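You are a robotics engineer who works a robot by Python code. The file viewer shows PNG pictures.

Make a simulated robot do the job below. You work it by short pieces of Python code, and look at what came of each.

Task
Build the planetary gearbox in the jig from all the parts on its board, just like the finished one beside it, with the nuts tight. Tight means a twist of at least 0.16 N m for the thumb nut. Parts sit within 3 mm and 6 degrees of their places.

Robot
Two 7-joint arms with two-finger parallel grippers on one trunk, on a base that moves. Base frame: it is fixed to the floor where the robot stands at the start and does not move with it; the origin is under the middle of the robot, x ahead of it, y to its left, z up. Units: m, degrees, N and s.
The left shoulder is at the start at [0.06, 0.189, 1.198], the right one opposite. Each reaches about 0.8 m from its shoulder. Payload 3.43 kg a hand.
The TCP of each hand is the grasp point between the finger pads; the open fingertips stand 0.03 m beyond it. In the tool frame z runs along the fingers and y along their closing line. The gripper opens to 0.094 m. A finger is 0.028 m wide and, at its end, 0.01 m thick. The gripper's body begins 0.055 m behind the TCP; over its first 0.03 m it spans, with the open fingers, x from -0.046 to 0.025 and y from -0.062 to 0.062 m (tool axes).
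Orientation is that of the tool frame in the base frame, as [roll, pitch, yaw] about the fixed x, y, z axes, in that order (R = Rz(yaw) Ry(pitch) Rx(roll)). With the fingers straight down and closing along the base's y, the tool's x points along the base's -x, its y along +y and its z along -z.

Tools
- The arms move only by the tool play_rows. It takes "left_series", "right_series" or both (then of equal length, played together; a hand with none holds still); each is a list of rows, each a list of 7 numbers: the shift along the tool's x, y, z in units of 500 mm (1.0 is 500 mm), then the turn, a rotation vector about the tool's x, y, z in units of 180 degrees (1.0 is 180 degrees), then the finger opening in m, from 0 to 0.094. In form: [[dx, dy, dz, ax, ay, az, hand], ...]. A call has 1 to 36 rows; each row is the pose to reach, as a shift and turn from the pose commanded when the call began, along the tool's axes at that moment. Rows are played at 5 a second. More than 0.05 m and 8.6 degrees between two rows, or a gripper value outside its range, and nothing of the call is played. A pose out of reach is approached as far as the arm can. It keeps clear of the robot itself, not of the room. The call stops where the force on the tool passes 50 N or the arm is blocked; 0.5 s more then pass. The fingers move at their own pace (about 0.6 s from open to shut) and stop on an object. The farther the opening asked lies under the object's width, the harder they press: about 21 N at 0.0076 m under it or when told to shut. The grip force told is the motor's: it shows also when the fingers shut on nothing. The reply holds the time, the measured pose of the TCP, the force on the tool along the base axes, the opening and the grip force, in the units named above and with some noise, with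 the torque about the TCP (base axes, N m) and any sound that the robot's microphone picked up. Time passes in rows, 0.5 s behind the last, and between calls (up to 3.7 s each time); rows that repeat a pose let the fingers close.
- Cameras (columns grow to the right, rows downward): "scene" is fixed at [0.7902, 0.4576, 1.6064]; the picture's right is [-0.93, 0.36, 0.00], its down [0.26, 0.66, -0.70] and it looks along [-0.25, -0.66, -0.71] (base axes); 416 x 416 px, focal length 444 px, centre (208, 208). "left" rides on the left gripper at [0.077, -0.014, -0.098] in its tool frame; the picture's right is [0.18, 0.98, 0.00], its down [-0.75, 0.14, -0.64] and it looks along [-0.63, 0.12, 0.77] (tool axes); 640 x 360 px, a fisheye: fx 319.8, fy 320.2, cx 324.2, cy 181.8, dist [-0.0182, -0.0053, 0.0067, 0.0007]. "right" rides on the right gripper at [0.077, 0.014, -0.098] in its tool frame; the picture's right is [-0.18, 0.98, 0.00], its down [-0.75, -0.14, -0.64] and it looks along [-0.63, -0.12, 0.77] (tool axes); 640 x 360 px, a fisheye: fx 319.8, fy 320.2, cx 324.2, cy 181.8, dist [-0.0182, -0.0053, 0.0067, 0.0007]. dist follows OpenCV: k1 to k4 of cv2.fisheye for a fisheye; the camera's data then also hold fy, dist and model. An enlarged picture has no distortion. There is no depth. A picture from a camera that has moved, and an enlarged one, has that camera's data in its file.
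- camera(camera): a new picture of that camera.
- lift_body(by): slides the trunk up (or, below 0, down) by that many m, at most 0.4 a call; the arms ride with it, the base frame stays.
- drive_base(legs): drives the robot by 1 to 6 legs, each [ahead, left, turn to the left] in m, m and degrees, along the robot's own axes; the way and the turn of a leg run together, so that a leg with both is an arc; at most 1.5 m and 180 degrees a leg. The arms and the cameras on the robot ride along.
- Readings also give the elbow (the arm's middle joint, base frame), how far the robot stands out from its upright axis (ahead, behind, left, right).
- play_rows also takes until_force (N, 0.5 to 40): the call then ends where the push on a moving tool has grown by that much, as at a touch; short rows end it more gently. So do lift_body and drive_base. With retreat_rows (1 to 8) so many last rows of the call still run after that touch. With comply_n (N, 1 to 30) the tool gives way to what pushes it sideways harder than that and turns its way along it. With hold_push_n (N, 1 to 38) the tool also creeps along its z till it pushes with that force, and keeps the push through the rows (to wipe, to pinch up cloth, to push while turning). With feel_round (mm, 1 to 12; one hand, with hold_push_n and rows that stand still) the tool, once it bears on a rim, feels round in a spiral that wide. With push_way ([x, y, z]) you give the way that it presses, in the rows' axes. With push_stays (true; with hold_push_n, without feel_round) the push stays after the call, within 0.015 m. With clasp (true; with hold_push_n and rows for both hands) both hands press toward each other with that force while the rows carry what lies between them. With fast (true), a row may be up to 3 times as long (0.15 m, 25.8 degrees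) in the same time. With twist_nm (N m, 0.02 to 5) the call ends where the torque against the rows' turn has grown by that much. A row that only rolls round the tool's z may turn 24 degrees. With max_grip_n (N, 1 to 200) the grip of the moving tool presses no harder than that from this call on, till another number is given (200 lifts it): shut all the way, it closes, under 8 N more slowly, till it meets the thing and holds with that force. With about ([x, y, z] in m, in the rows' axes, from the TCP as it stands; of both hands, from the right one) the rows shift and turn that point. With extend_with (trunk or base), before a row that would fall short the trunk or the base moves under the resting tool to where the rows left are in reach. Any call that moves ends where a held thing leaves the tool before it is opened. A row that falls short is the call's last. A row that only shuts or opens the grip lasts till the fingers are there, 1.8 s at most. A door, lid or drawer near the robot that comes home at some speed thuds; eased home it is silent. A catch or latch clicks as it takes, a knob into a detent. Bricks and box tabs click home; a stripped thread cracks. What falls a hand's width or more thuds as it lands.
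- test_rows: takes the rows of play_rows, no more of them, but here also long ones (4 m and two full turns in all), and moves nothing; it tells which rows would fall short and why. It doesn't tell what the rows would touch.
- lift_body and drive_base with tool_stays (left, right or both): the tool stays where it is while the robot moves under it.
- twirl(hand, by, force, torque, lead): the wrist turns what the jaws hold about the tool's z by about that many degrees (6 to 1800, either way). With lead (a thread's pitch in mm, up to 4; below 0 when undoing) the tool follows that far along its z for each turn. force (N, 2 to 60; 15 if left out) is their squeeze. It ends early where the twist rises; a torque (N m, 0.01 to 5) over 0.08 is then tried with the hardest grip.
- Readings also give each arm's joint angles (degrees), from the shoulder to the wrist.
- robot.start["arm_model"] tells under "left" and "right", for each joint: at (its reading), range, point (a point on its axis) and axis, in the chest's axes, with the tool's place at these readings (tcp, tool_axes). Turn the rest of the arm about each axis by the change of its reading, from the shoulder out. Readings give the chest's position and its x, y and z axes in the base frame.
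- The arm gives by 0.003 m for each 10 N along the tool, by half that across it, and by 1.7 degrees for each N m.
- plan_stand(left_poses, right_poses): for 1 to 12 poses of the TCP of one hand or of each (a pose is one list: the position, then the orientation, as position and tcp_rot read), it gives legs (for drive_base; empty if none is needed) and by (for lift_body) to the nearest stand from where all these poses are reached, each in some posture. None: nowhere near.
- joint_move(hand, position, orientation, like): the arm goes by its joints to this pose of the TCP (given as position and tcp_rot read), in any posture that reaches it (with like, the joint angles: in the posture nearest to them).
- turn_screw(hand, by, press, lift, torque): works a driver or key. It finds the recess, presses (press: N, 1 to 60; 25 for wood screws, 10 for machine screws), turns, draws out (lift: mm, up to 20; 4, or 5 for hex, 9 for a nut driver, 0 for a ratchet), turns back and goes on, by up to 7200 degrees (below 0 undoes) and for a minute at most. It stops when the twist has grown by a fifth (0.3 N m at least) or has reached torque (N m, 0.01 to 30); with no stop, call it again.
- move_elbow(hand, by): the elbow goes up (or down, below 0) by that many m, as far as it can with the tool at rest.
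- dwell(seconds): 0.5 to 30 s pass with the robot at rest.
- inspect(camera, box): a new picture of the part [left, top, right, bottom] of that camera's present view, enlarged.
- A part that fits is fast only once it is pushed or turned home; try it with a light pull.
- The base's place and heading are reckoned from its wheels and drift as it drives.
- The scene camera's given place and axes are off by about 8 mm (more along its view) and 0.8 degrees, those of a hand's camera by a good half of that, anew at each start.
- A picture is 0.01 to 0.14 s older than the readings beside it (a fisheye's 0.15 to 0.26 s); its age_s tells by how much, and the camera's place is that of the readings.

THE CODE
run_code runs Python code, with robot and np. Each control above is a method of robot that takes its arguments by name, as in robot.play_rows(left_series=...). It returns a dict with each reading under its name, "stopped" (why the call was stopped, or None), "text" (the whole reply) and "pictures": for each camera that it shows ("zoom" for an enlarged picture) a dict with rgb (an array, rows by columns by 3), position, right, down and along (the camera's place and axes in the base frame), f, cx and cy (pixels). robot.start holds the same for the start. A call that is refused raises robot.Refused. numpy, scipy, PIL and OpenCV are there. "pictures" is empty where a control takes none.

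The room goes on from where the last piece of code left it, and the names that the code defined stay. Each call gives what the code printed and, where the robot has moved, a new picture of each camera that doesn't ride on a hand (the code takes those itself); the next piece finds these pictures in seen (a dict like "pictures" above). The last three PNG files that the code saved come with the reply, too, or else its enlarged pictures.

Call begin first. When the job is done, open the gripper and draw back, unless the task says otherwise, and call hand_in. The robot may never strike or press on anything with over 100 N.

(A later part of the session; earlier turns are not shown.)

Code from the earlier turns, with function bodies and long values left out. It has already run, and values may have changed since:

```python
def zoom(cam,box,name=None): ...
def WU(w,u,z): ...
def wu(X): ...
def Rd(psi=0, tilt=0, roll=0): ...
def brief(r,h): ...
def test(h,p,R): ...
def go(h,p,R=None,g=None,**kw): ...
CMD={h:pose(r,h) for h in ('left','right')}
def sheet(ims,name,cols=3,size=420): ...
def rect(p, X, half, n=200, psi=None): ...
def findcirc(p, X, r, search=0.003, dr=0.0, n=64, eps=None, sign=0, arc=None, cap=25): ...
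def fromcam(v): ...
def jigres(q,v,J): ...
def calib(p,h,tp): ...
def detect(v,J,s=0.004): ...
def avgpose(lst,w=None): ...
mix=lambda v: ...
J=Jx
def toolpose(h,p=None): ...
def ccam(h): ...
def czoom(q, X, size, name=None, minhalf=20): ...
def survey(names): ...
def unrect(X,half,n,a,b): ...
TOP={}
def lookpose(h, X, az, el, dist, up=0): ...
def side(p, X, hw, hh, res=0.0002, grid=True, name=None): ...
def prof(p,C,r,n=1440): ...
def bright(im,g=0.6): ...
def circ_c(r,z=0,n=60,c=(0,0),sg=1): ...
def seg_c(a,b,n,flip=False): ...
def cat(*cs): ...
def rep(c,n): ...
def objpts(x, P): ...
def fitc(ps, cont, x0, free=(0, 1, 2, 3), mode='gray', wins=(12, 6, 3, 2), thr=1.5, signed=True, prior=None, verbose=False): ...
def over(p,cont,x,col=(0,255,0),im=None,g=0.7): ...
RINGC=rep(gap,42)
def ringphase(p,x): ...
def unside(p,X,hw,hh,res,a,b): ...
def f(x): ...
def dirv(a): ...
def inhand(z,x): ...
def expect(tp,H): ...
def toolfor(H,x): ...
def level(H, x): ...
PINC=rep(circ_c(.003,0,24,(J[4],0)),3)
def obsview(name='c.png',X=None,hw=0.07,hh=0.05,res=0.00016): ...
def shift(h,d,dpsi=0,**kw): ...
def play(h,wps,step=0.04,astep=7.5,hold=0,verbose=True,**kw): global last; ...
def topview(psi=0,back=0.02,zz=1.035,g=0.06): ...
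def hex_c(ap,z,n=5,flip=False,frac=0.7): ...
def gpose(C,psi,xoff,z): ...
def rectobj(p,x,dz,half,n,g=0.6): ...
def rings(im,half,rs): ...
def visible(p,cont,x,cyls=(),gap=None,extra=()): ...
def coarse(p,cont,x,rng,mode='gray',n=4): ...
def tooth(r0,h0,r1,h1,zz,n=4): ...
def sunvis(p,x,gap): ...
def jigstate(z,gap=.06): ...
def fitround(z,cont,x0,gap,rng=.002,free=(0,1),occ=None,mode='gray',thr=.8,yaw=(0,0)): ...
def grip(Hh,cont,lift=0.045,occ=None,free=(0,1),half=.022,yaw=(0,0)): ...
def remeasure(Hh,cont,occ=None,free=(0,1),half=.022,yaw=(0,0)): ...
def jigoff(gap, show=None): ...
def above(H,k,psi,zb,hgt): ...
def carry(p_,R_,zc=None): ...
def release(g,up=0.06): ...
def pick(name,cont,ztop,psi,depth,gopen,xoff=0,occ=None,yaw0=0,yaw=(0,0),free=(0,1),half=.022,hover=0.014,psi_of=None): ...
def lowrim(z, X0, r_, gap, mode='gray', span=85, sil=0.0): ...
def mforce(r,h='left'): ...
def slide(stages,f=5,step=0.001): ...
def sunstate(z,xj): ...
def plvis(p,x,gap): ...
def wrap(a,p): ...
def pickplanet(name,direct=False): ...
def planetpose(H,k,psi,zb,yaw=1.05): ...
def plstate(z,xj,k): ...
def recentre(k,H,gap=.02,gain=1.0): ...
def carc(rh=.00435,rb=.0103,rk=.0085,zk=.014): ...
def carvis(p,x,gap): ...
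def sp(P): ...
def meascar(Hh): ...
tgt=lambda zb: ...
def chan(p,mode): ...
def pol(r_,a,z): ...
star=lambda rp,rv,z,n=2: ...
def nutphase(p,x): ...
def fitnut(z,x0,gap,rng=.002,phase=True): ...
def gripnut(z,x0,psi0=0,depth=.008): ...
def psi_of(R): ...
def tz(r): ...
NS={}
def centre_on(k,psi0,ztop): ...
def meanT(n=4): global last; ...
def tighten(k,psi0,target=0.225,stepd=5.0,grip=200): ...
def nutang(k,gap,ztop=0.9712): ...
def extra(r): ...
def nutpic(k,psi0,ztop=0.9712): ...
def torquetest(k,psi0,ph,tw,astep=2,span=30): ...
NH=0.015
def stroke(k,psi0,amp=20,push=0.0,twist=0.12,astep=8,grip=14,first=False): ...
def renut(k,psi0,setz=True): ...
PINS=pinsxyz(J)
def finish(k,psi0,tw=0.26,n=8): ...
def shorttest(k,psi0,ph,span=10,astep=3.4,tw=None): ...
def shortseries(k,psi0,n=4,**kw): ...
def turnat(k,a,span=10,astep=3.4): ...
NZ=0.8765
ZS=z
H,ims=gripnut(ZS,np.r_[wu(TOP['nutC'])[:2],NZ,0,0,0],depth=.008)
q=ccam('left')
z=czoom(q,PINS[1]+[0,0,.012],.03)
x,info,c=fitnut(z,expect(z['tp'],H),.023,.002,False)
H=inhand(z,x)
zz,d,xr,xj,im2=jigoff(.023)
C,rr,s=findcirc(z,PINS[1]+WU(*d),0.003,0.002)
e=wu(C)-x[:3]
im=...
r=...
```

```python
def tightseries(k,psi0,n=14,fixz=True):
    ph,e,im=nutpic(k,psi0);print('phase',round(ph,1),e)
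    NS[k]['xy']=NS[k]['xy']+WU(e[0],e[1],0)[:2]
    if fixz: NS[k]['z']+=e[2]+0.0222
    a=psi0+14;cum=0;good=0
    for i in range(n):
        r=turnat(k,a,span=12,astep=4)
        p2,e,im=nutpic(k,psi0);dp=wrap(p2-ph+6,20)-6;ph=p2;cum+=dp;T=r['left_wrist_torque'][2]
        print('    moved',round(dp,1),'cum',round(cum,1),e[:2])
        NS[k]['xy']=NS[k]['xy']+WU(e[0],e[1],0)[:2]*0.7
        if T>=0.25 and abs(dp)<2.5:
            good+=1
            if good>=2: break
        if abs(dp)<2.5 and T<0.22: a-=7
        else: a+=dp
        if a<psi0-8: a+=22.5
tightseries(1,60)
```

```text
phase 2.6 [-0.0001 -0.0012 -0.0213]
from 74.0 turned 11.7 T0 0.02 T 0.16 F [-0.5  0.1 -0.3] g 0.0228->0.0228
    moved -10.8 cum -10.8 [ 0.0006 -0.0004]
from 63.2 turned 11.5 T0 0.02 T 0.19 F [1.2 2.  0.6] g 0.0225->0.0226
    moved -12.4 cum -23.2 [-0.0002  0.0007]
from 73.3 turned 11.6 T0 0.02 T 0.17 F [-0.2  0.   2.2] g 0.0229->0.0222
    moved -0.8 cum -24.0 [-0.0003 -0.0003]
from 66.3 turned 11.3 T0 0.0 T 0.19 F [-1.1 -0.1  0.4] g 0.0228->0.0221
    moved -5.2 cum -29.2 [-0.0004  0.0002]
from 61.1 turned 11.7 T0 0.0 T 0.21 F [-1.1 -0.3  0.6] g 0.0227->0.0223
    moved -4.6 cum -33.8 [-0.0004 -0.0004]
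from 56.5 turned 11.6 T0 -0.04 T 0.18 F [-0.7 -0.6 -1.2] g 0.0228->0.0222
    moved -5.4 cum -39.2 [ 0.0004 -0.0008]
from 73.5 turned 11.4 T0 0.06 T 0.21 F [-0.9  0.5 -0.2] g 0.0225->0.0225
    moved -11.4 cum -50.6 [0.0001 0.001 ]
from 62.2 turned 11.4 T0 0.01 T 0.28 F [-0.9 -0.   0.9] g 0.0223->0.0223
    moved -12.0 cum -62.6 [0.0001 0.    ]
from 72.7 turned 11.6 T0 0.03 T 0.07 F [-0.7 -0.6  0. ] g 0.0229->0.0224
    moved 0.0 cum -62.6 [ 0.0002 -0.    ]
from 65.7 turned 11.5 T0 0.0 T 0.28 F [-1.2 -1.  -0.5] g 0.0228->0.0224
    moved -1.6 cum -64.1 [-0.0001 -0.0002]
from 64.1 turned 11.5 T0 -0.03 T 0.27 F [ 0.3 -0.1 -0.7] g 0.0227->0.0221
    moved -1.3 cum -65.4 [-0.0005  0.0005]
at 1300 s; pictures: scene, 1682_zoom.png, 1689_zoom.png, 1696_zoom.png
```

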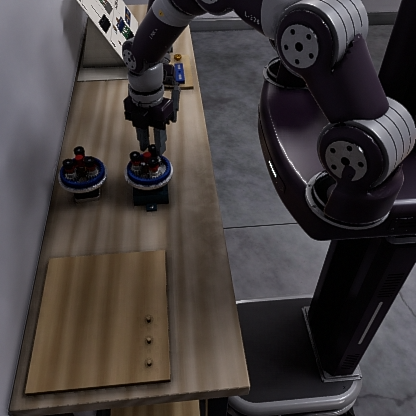

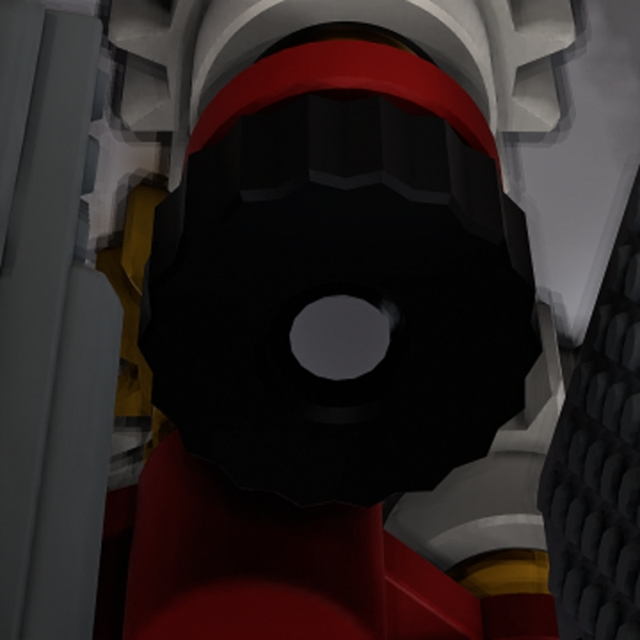

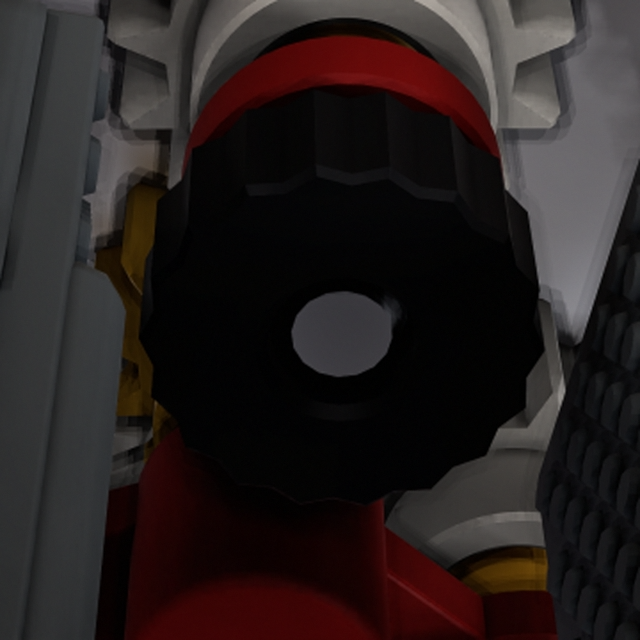

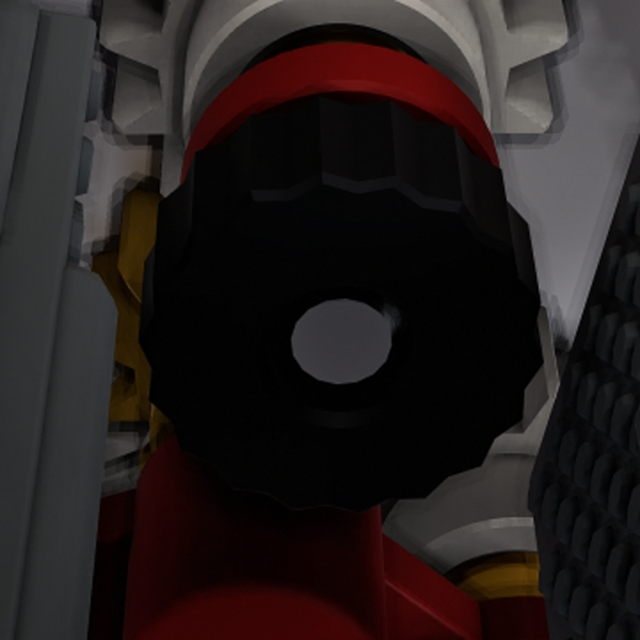

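```python
def visit(k,psi0):
    go('left',np.r_[CMD['left'][0][:2],1.015],g=0.031,step=.01,verbose=False)
    go('left',np.r_[PINS[k][:2],1.015],Rd(psi0),hold=3,verbose=False)
    q=ccam('left');z=czoom(q,PINS[k],.025)
    C,rr,s=findcirc(z,PINS[k],0.003,0.003);e=C-z['tp'][0];print('pin',k,wu(C),s,wu(e))
    xy=CMD['left'][0][:2]+e[:2];zt=CMD['left'][0][2]+e[2]+0.0222
    r=go('left',np.r_[xy,1.015],verbose=False)
    r=go('left',np.r_[xy,zt],step=.004,until_force=4,hold=1)
    NS[k]['xy']=xy;NS[k]['z']=zt+0.001
    return r['stopped'] is None
for k,psi0 in ((0,0),(2,-60)):
    if visit(k,psi0): tightseries(k,psi0,n=7)
    else: break
zr=obsview('a.png',WU(J[0],J[1],.95),0.06,0.035,0.00012)
```

```text
pin 0 [ 0.7136 -0.1508  0.9692] 5.2501707 [-0.0008 -0.0007 -0.0462]
left t=1304.8 wuz=[ 0.7148 -0.1504  0.9907] rot=[0.  0.  0.1] F=[-0.2  0.3 -0.3] T=[0.03 0.02 0.  ] g=0.0311 gf=0.1 stop=None
phase -6.5 [ 0.0001  0.0004 -0.022 ]
from 14.0 turned 11.3 T0 0.04 T 0.26 F [ 0.  -0.8  0.2] g 0.0229->0.0227
    moved -0.6 cum -0.6 [-0.0006 -0.0004]
from 13.4 turned 11.4 T0 -0.07 T 0.31 F [ 1.2 -0.8  0.3] g 0.0227->0.0225
    moved -0.2 cum -0.9 [0.0005 0.0006]
pin 2 [ 0.6736 -0.1269  0.9692] 5.1694984 [-0.0001  0.0001 -0.0455]
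left t=1319.9 wuz=[ 0.6752 -0.1265  0.9904] rot=[ -0.3   -0.31 -59.6 ] F=[ 0.4 -0.9  0.4] T=[ 0.02 -0.01 -0.01] g=0.0312 gf=0.1 stop=None
phase 6.3 [-0.0003  0.0005 -0.0222]
from -46.0 turned 11.5 T0 0.03 T 0.16 F [-1.6 -0.6 -0.3] g 0.0228->0.0228
    moved -0.2 cum -0.2 [-0.0008 -0.0002]
from -53.0 turned 11.8 T0 0.06 T 0.11 F [ 1.   0.6 -0.3] g 0.0231->0.0224
    moved -0.3 cum -0.5 [-0.0002 -0.0006]
from -60.0 turned 11.3 T0 0.02 T 0.25 F [ 1.4 -0.3 -0.3] g 0.0228->0.0223
    moved -0.3 cum -0.8 [0.0004 0.0002]
from -60.3 turned 11.3 T0 -0.06 T 0.25 F [-0.2 -0.1  0.6] g 0.0227->0.0223
    moved -0.8 cum -1.6 [-0.0006  0.0007]
at 1339 s; pictures: scene, a.png
```

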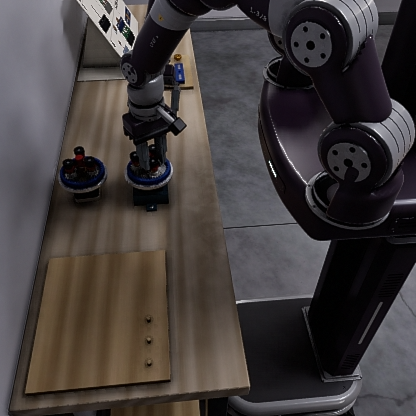

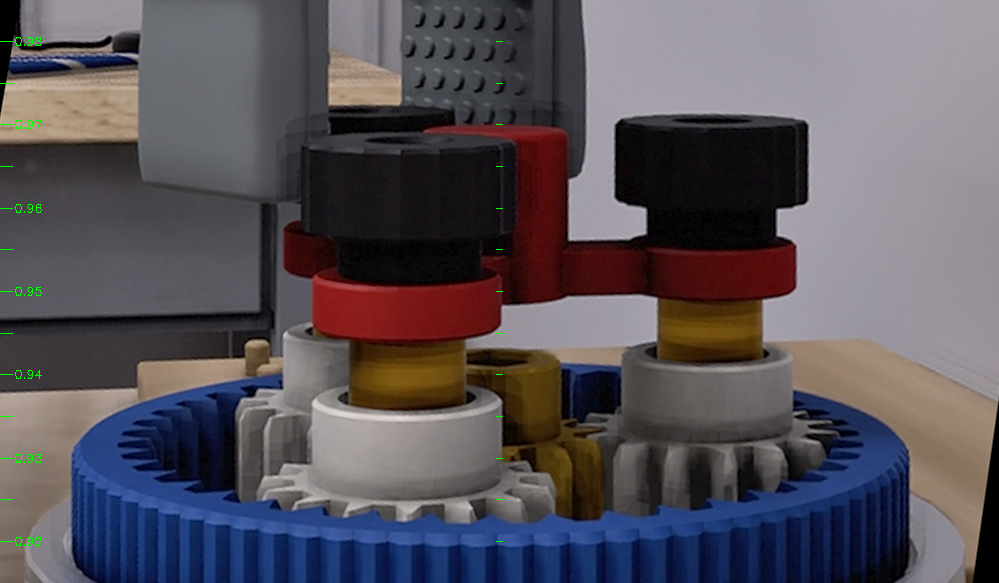

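```python
go('left',np.r_[CMD['left'][0][:2],1.045],g=0.031,step=.01,verbose=False)
z=topview(back=0.0,zz=1.06,g=0.094)
x0=[J[0],J[1],.9333,ringphase(z,[J[0],J[1],.9333,0,0,0]),0,0]
c=visible(z,RINGC,x0,gap=.094);x0=coarse(z,c,x0,[(.0016,8),(.0016,8),(0,0),(0,0)],'blue')
xr,info=fitc(z,c,x0,free=range(6),mode='blue',wins=(4,3,2));print('ring',xr,info)
xj,info=fitc(z,PINC,np.r_[xr[:2],J[2],xr[3],0,0],free=(0,1,3),signed=False,wins=(8,4,2));print('pins',xj,info)
top=bright(rect(z,WU(J[0],J[1],.945),.065,600),.7)
go('left',WU(0.79,-0.17,1.07),Rd(0),hold=3,verbose=False)
q=ccam('left');zm=czoom(q,WU(.845,-.165,.94),.065)
sheet([top,bright(rect(zm,WU(.848,-.162,.945),.065,600),.7)],'b.png',cols=2,size=600)
go('left',WU(0.64,0.10,1.10),Rd(0),g=0.094)
zr=obsview('a.png',WU(J[0],J[1],.935),0.07,0.05,0.00014)
print(test('right',WU(0.60,-0.38,1.08),Rd(55,-20)))
go('right',WU(0.60,-0.38,1.08),Rd(55,-20),g=0.094)
r=go('right',WU(0.58,-0.40,1.13),Rd(10),g=0.094);extra(r)
```

```text
left t=1342.9 wuz=[ 0.688  -0.1501  1.0596] rot=[0.1 0.  0.1] F=[ 0.2 -0.2  0.2] T=[-0.02  0.   -0.03] g=0.094 gf=0.0 stop=None
ring [ 0.6867 -0.1499  0.9328 -1.3157  0.1559  0.0286] n=217/252 inl=208 med=0.41
pins [ 0.6871 -0.1497  0.9692 -0.706   0.      0.    ] n=72/72 inl=72 med=0.20
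left t=1346.4 wuz=[0.6094 0.1069 1.0962] rot=[-0.  0. -0.] F=[0.4 0.7 0.1] T=[ 0.02 -0.03 -0.01] g=0.094 gf=0.1 stop=None
every row is in reach
right t=1348.0 wuz=[ 0.6013 -0.38    1.0794] rot=[  9.21 -18.4   54.28] F=[-0.5 -0.1  0.1] T=[ 0.01  0.   -0.04] g=0.0939 gf=0.0 stop=None
right t=1349.8 wuz=[ 0.5813 -0.3994  1.131 ] rot=[-0.41  0.07  9.9 ] F=[-0.5  0.2  0.2] T=[-0.01 -0.   -0.02] g=0.0939 gf=0.1 stop=None
at 1350 s; pictures: scene, b.png, a.png
```

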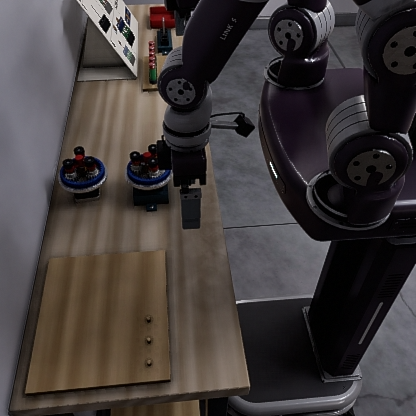

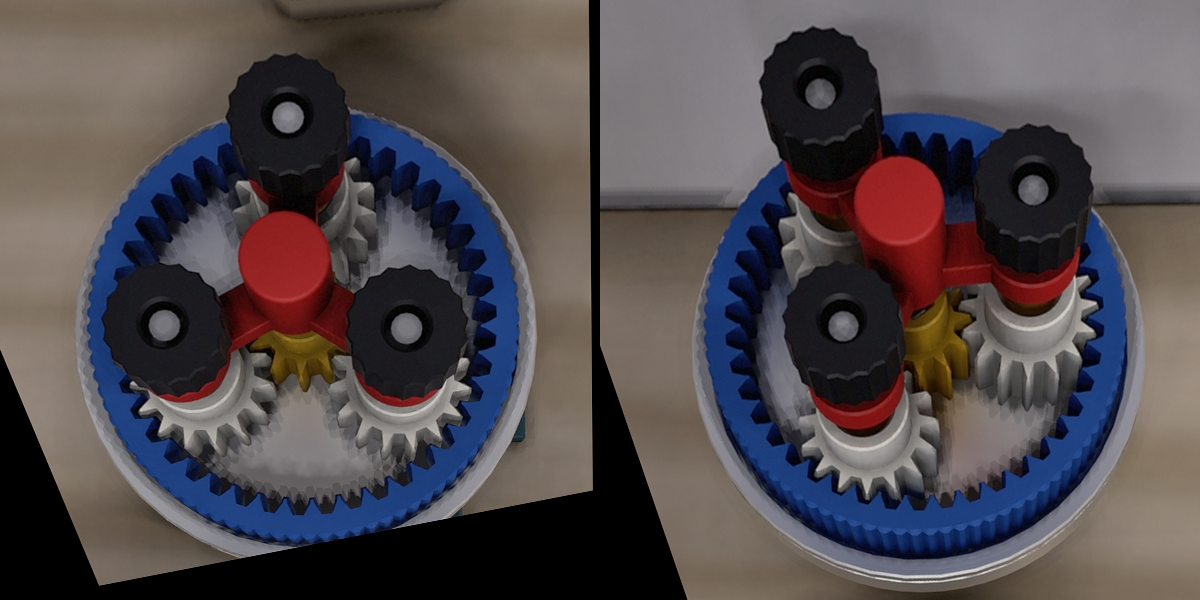

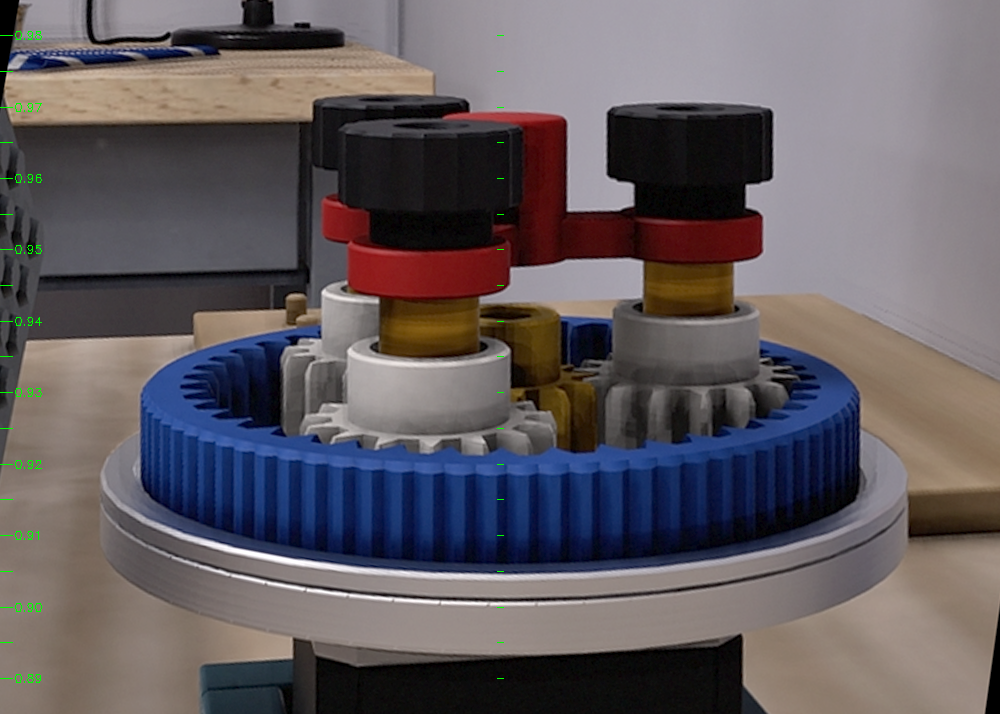

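```python
r=robot.dwell(seconds=2);last=r;extra(r)
print(brief(r,'left'));print(brief(r,'right'))
zoom('scene',[40,110,220,250],'a.png')
```

```text
left t=1351.8 wuz=[0.609  0.1082 1.0969] rot=[0.1 0.  0.1] F=[-0.1 -0.1  0.1] T=[0.01 0.   0.  ] g=0.094 gf=0.0 stop=None
right t=1351.8 wuz=[ 0.5813 -0.3997  1.1305] rot=[-0.41  0.07  9.9 ] F=[ 0.1  0.2 -0. ] T=[ 0.01 -0.02 -0.02] g=0.0939 gf=0.1 stop=None
at 1352 s; pictures: scene, a.png
```

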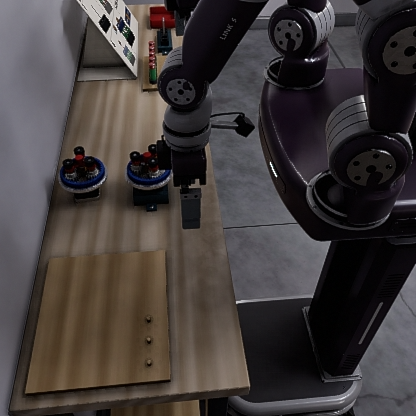

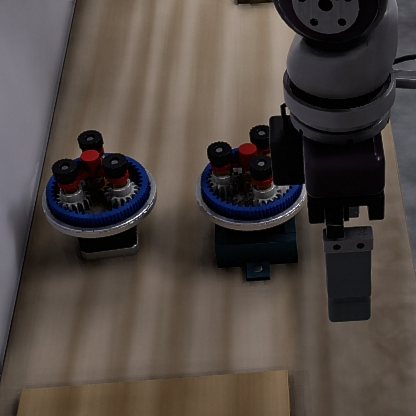

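Request:
hand_in()

```text
Handed in.
```

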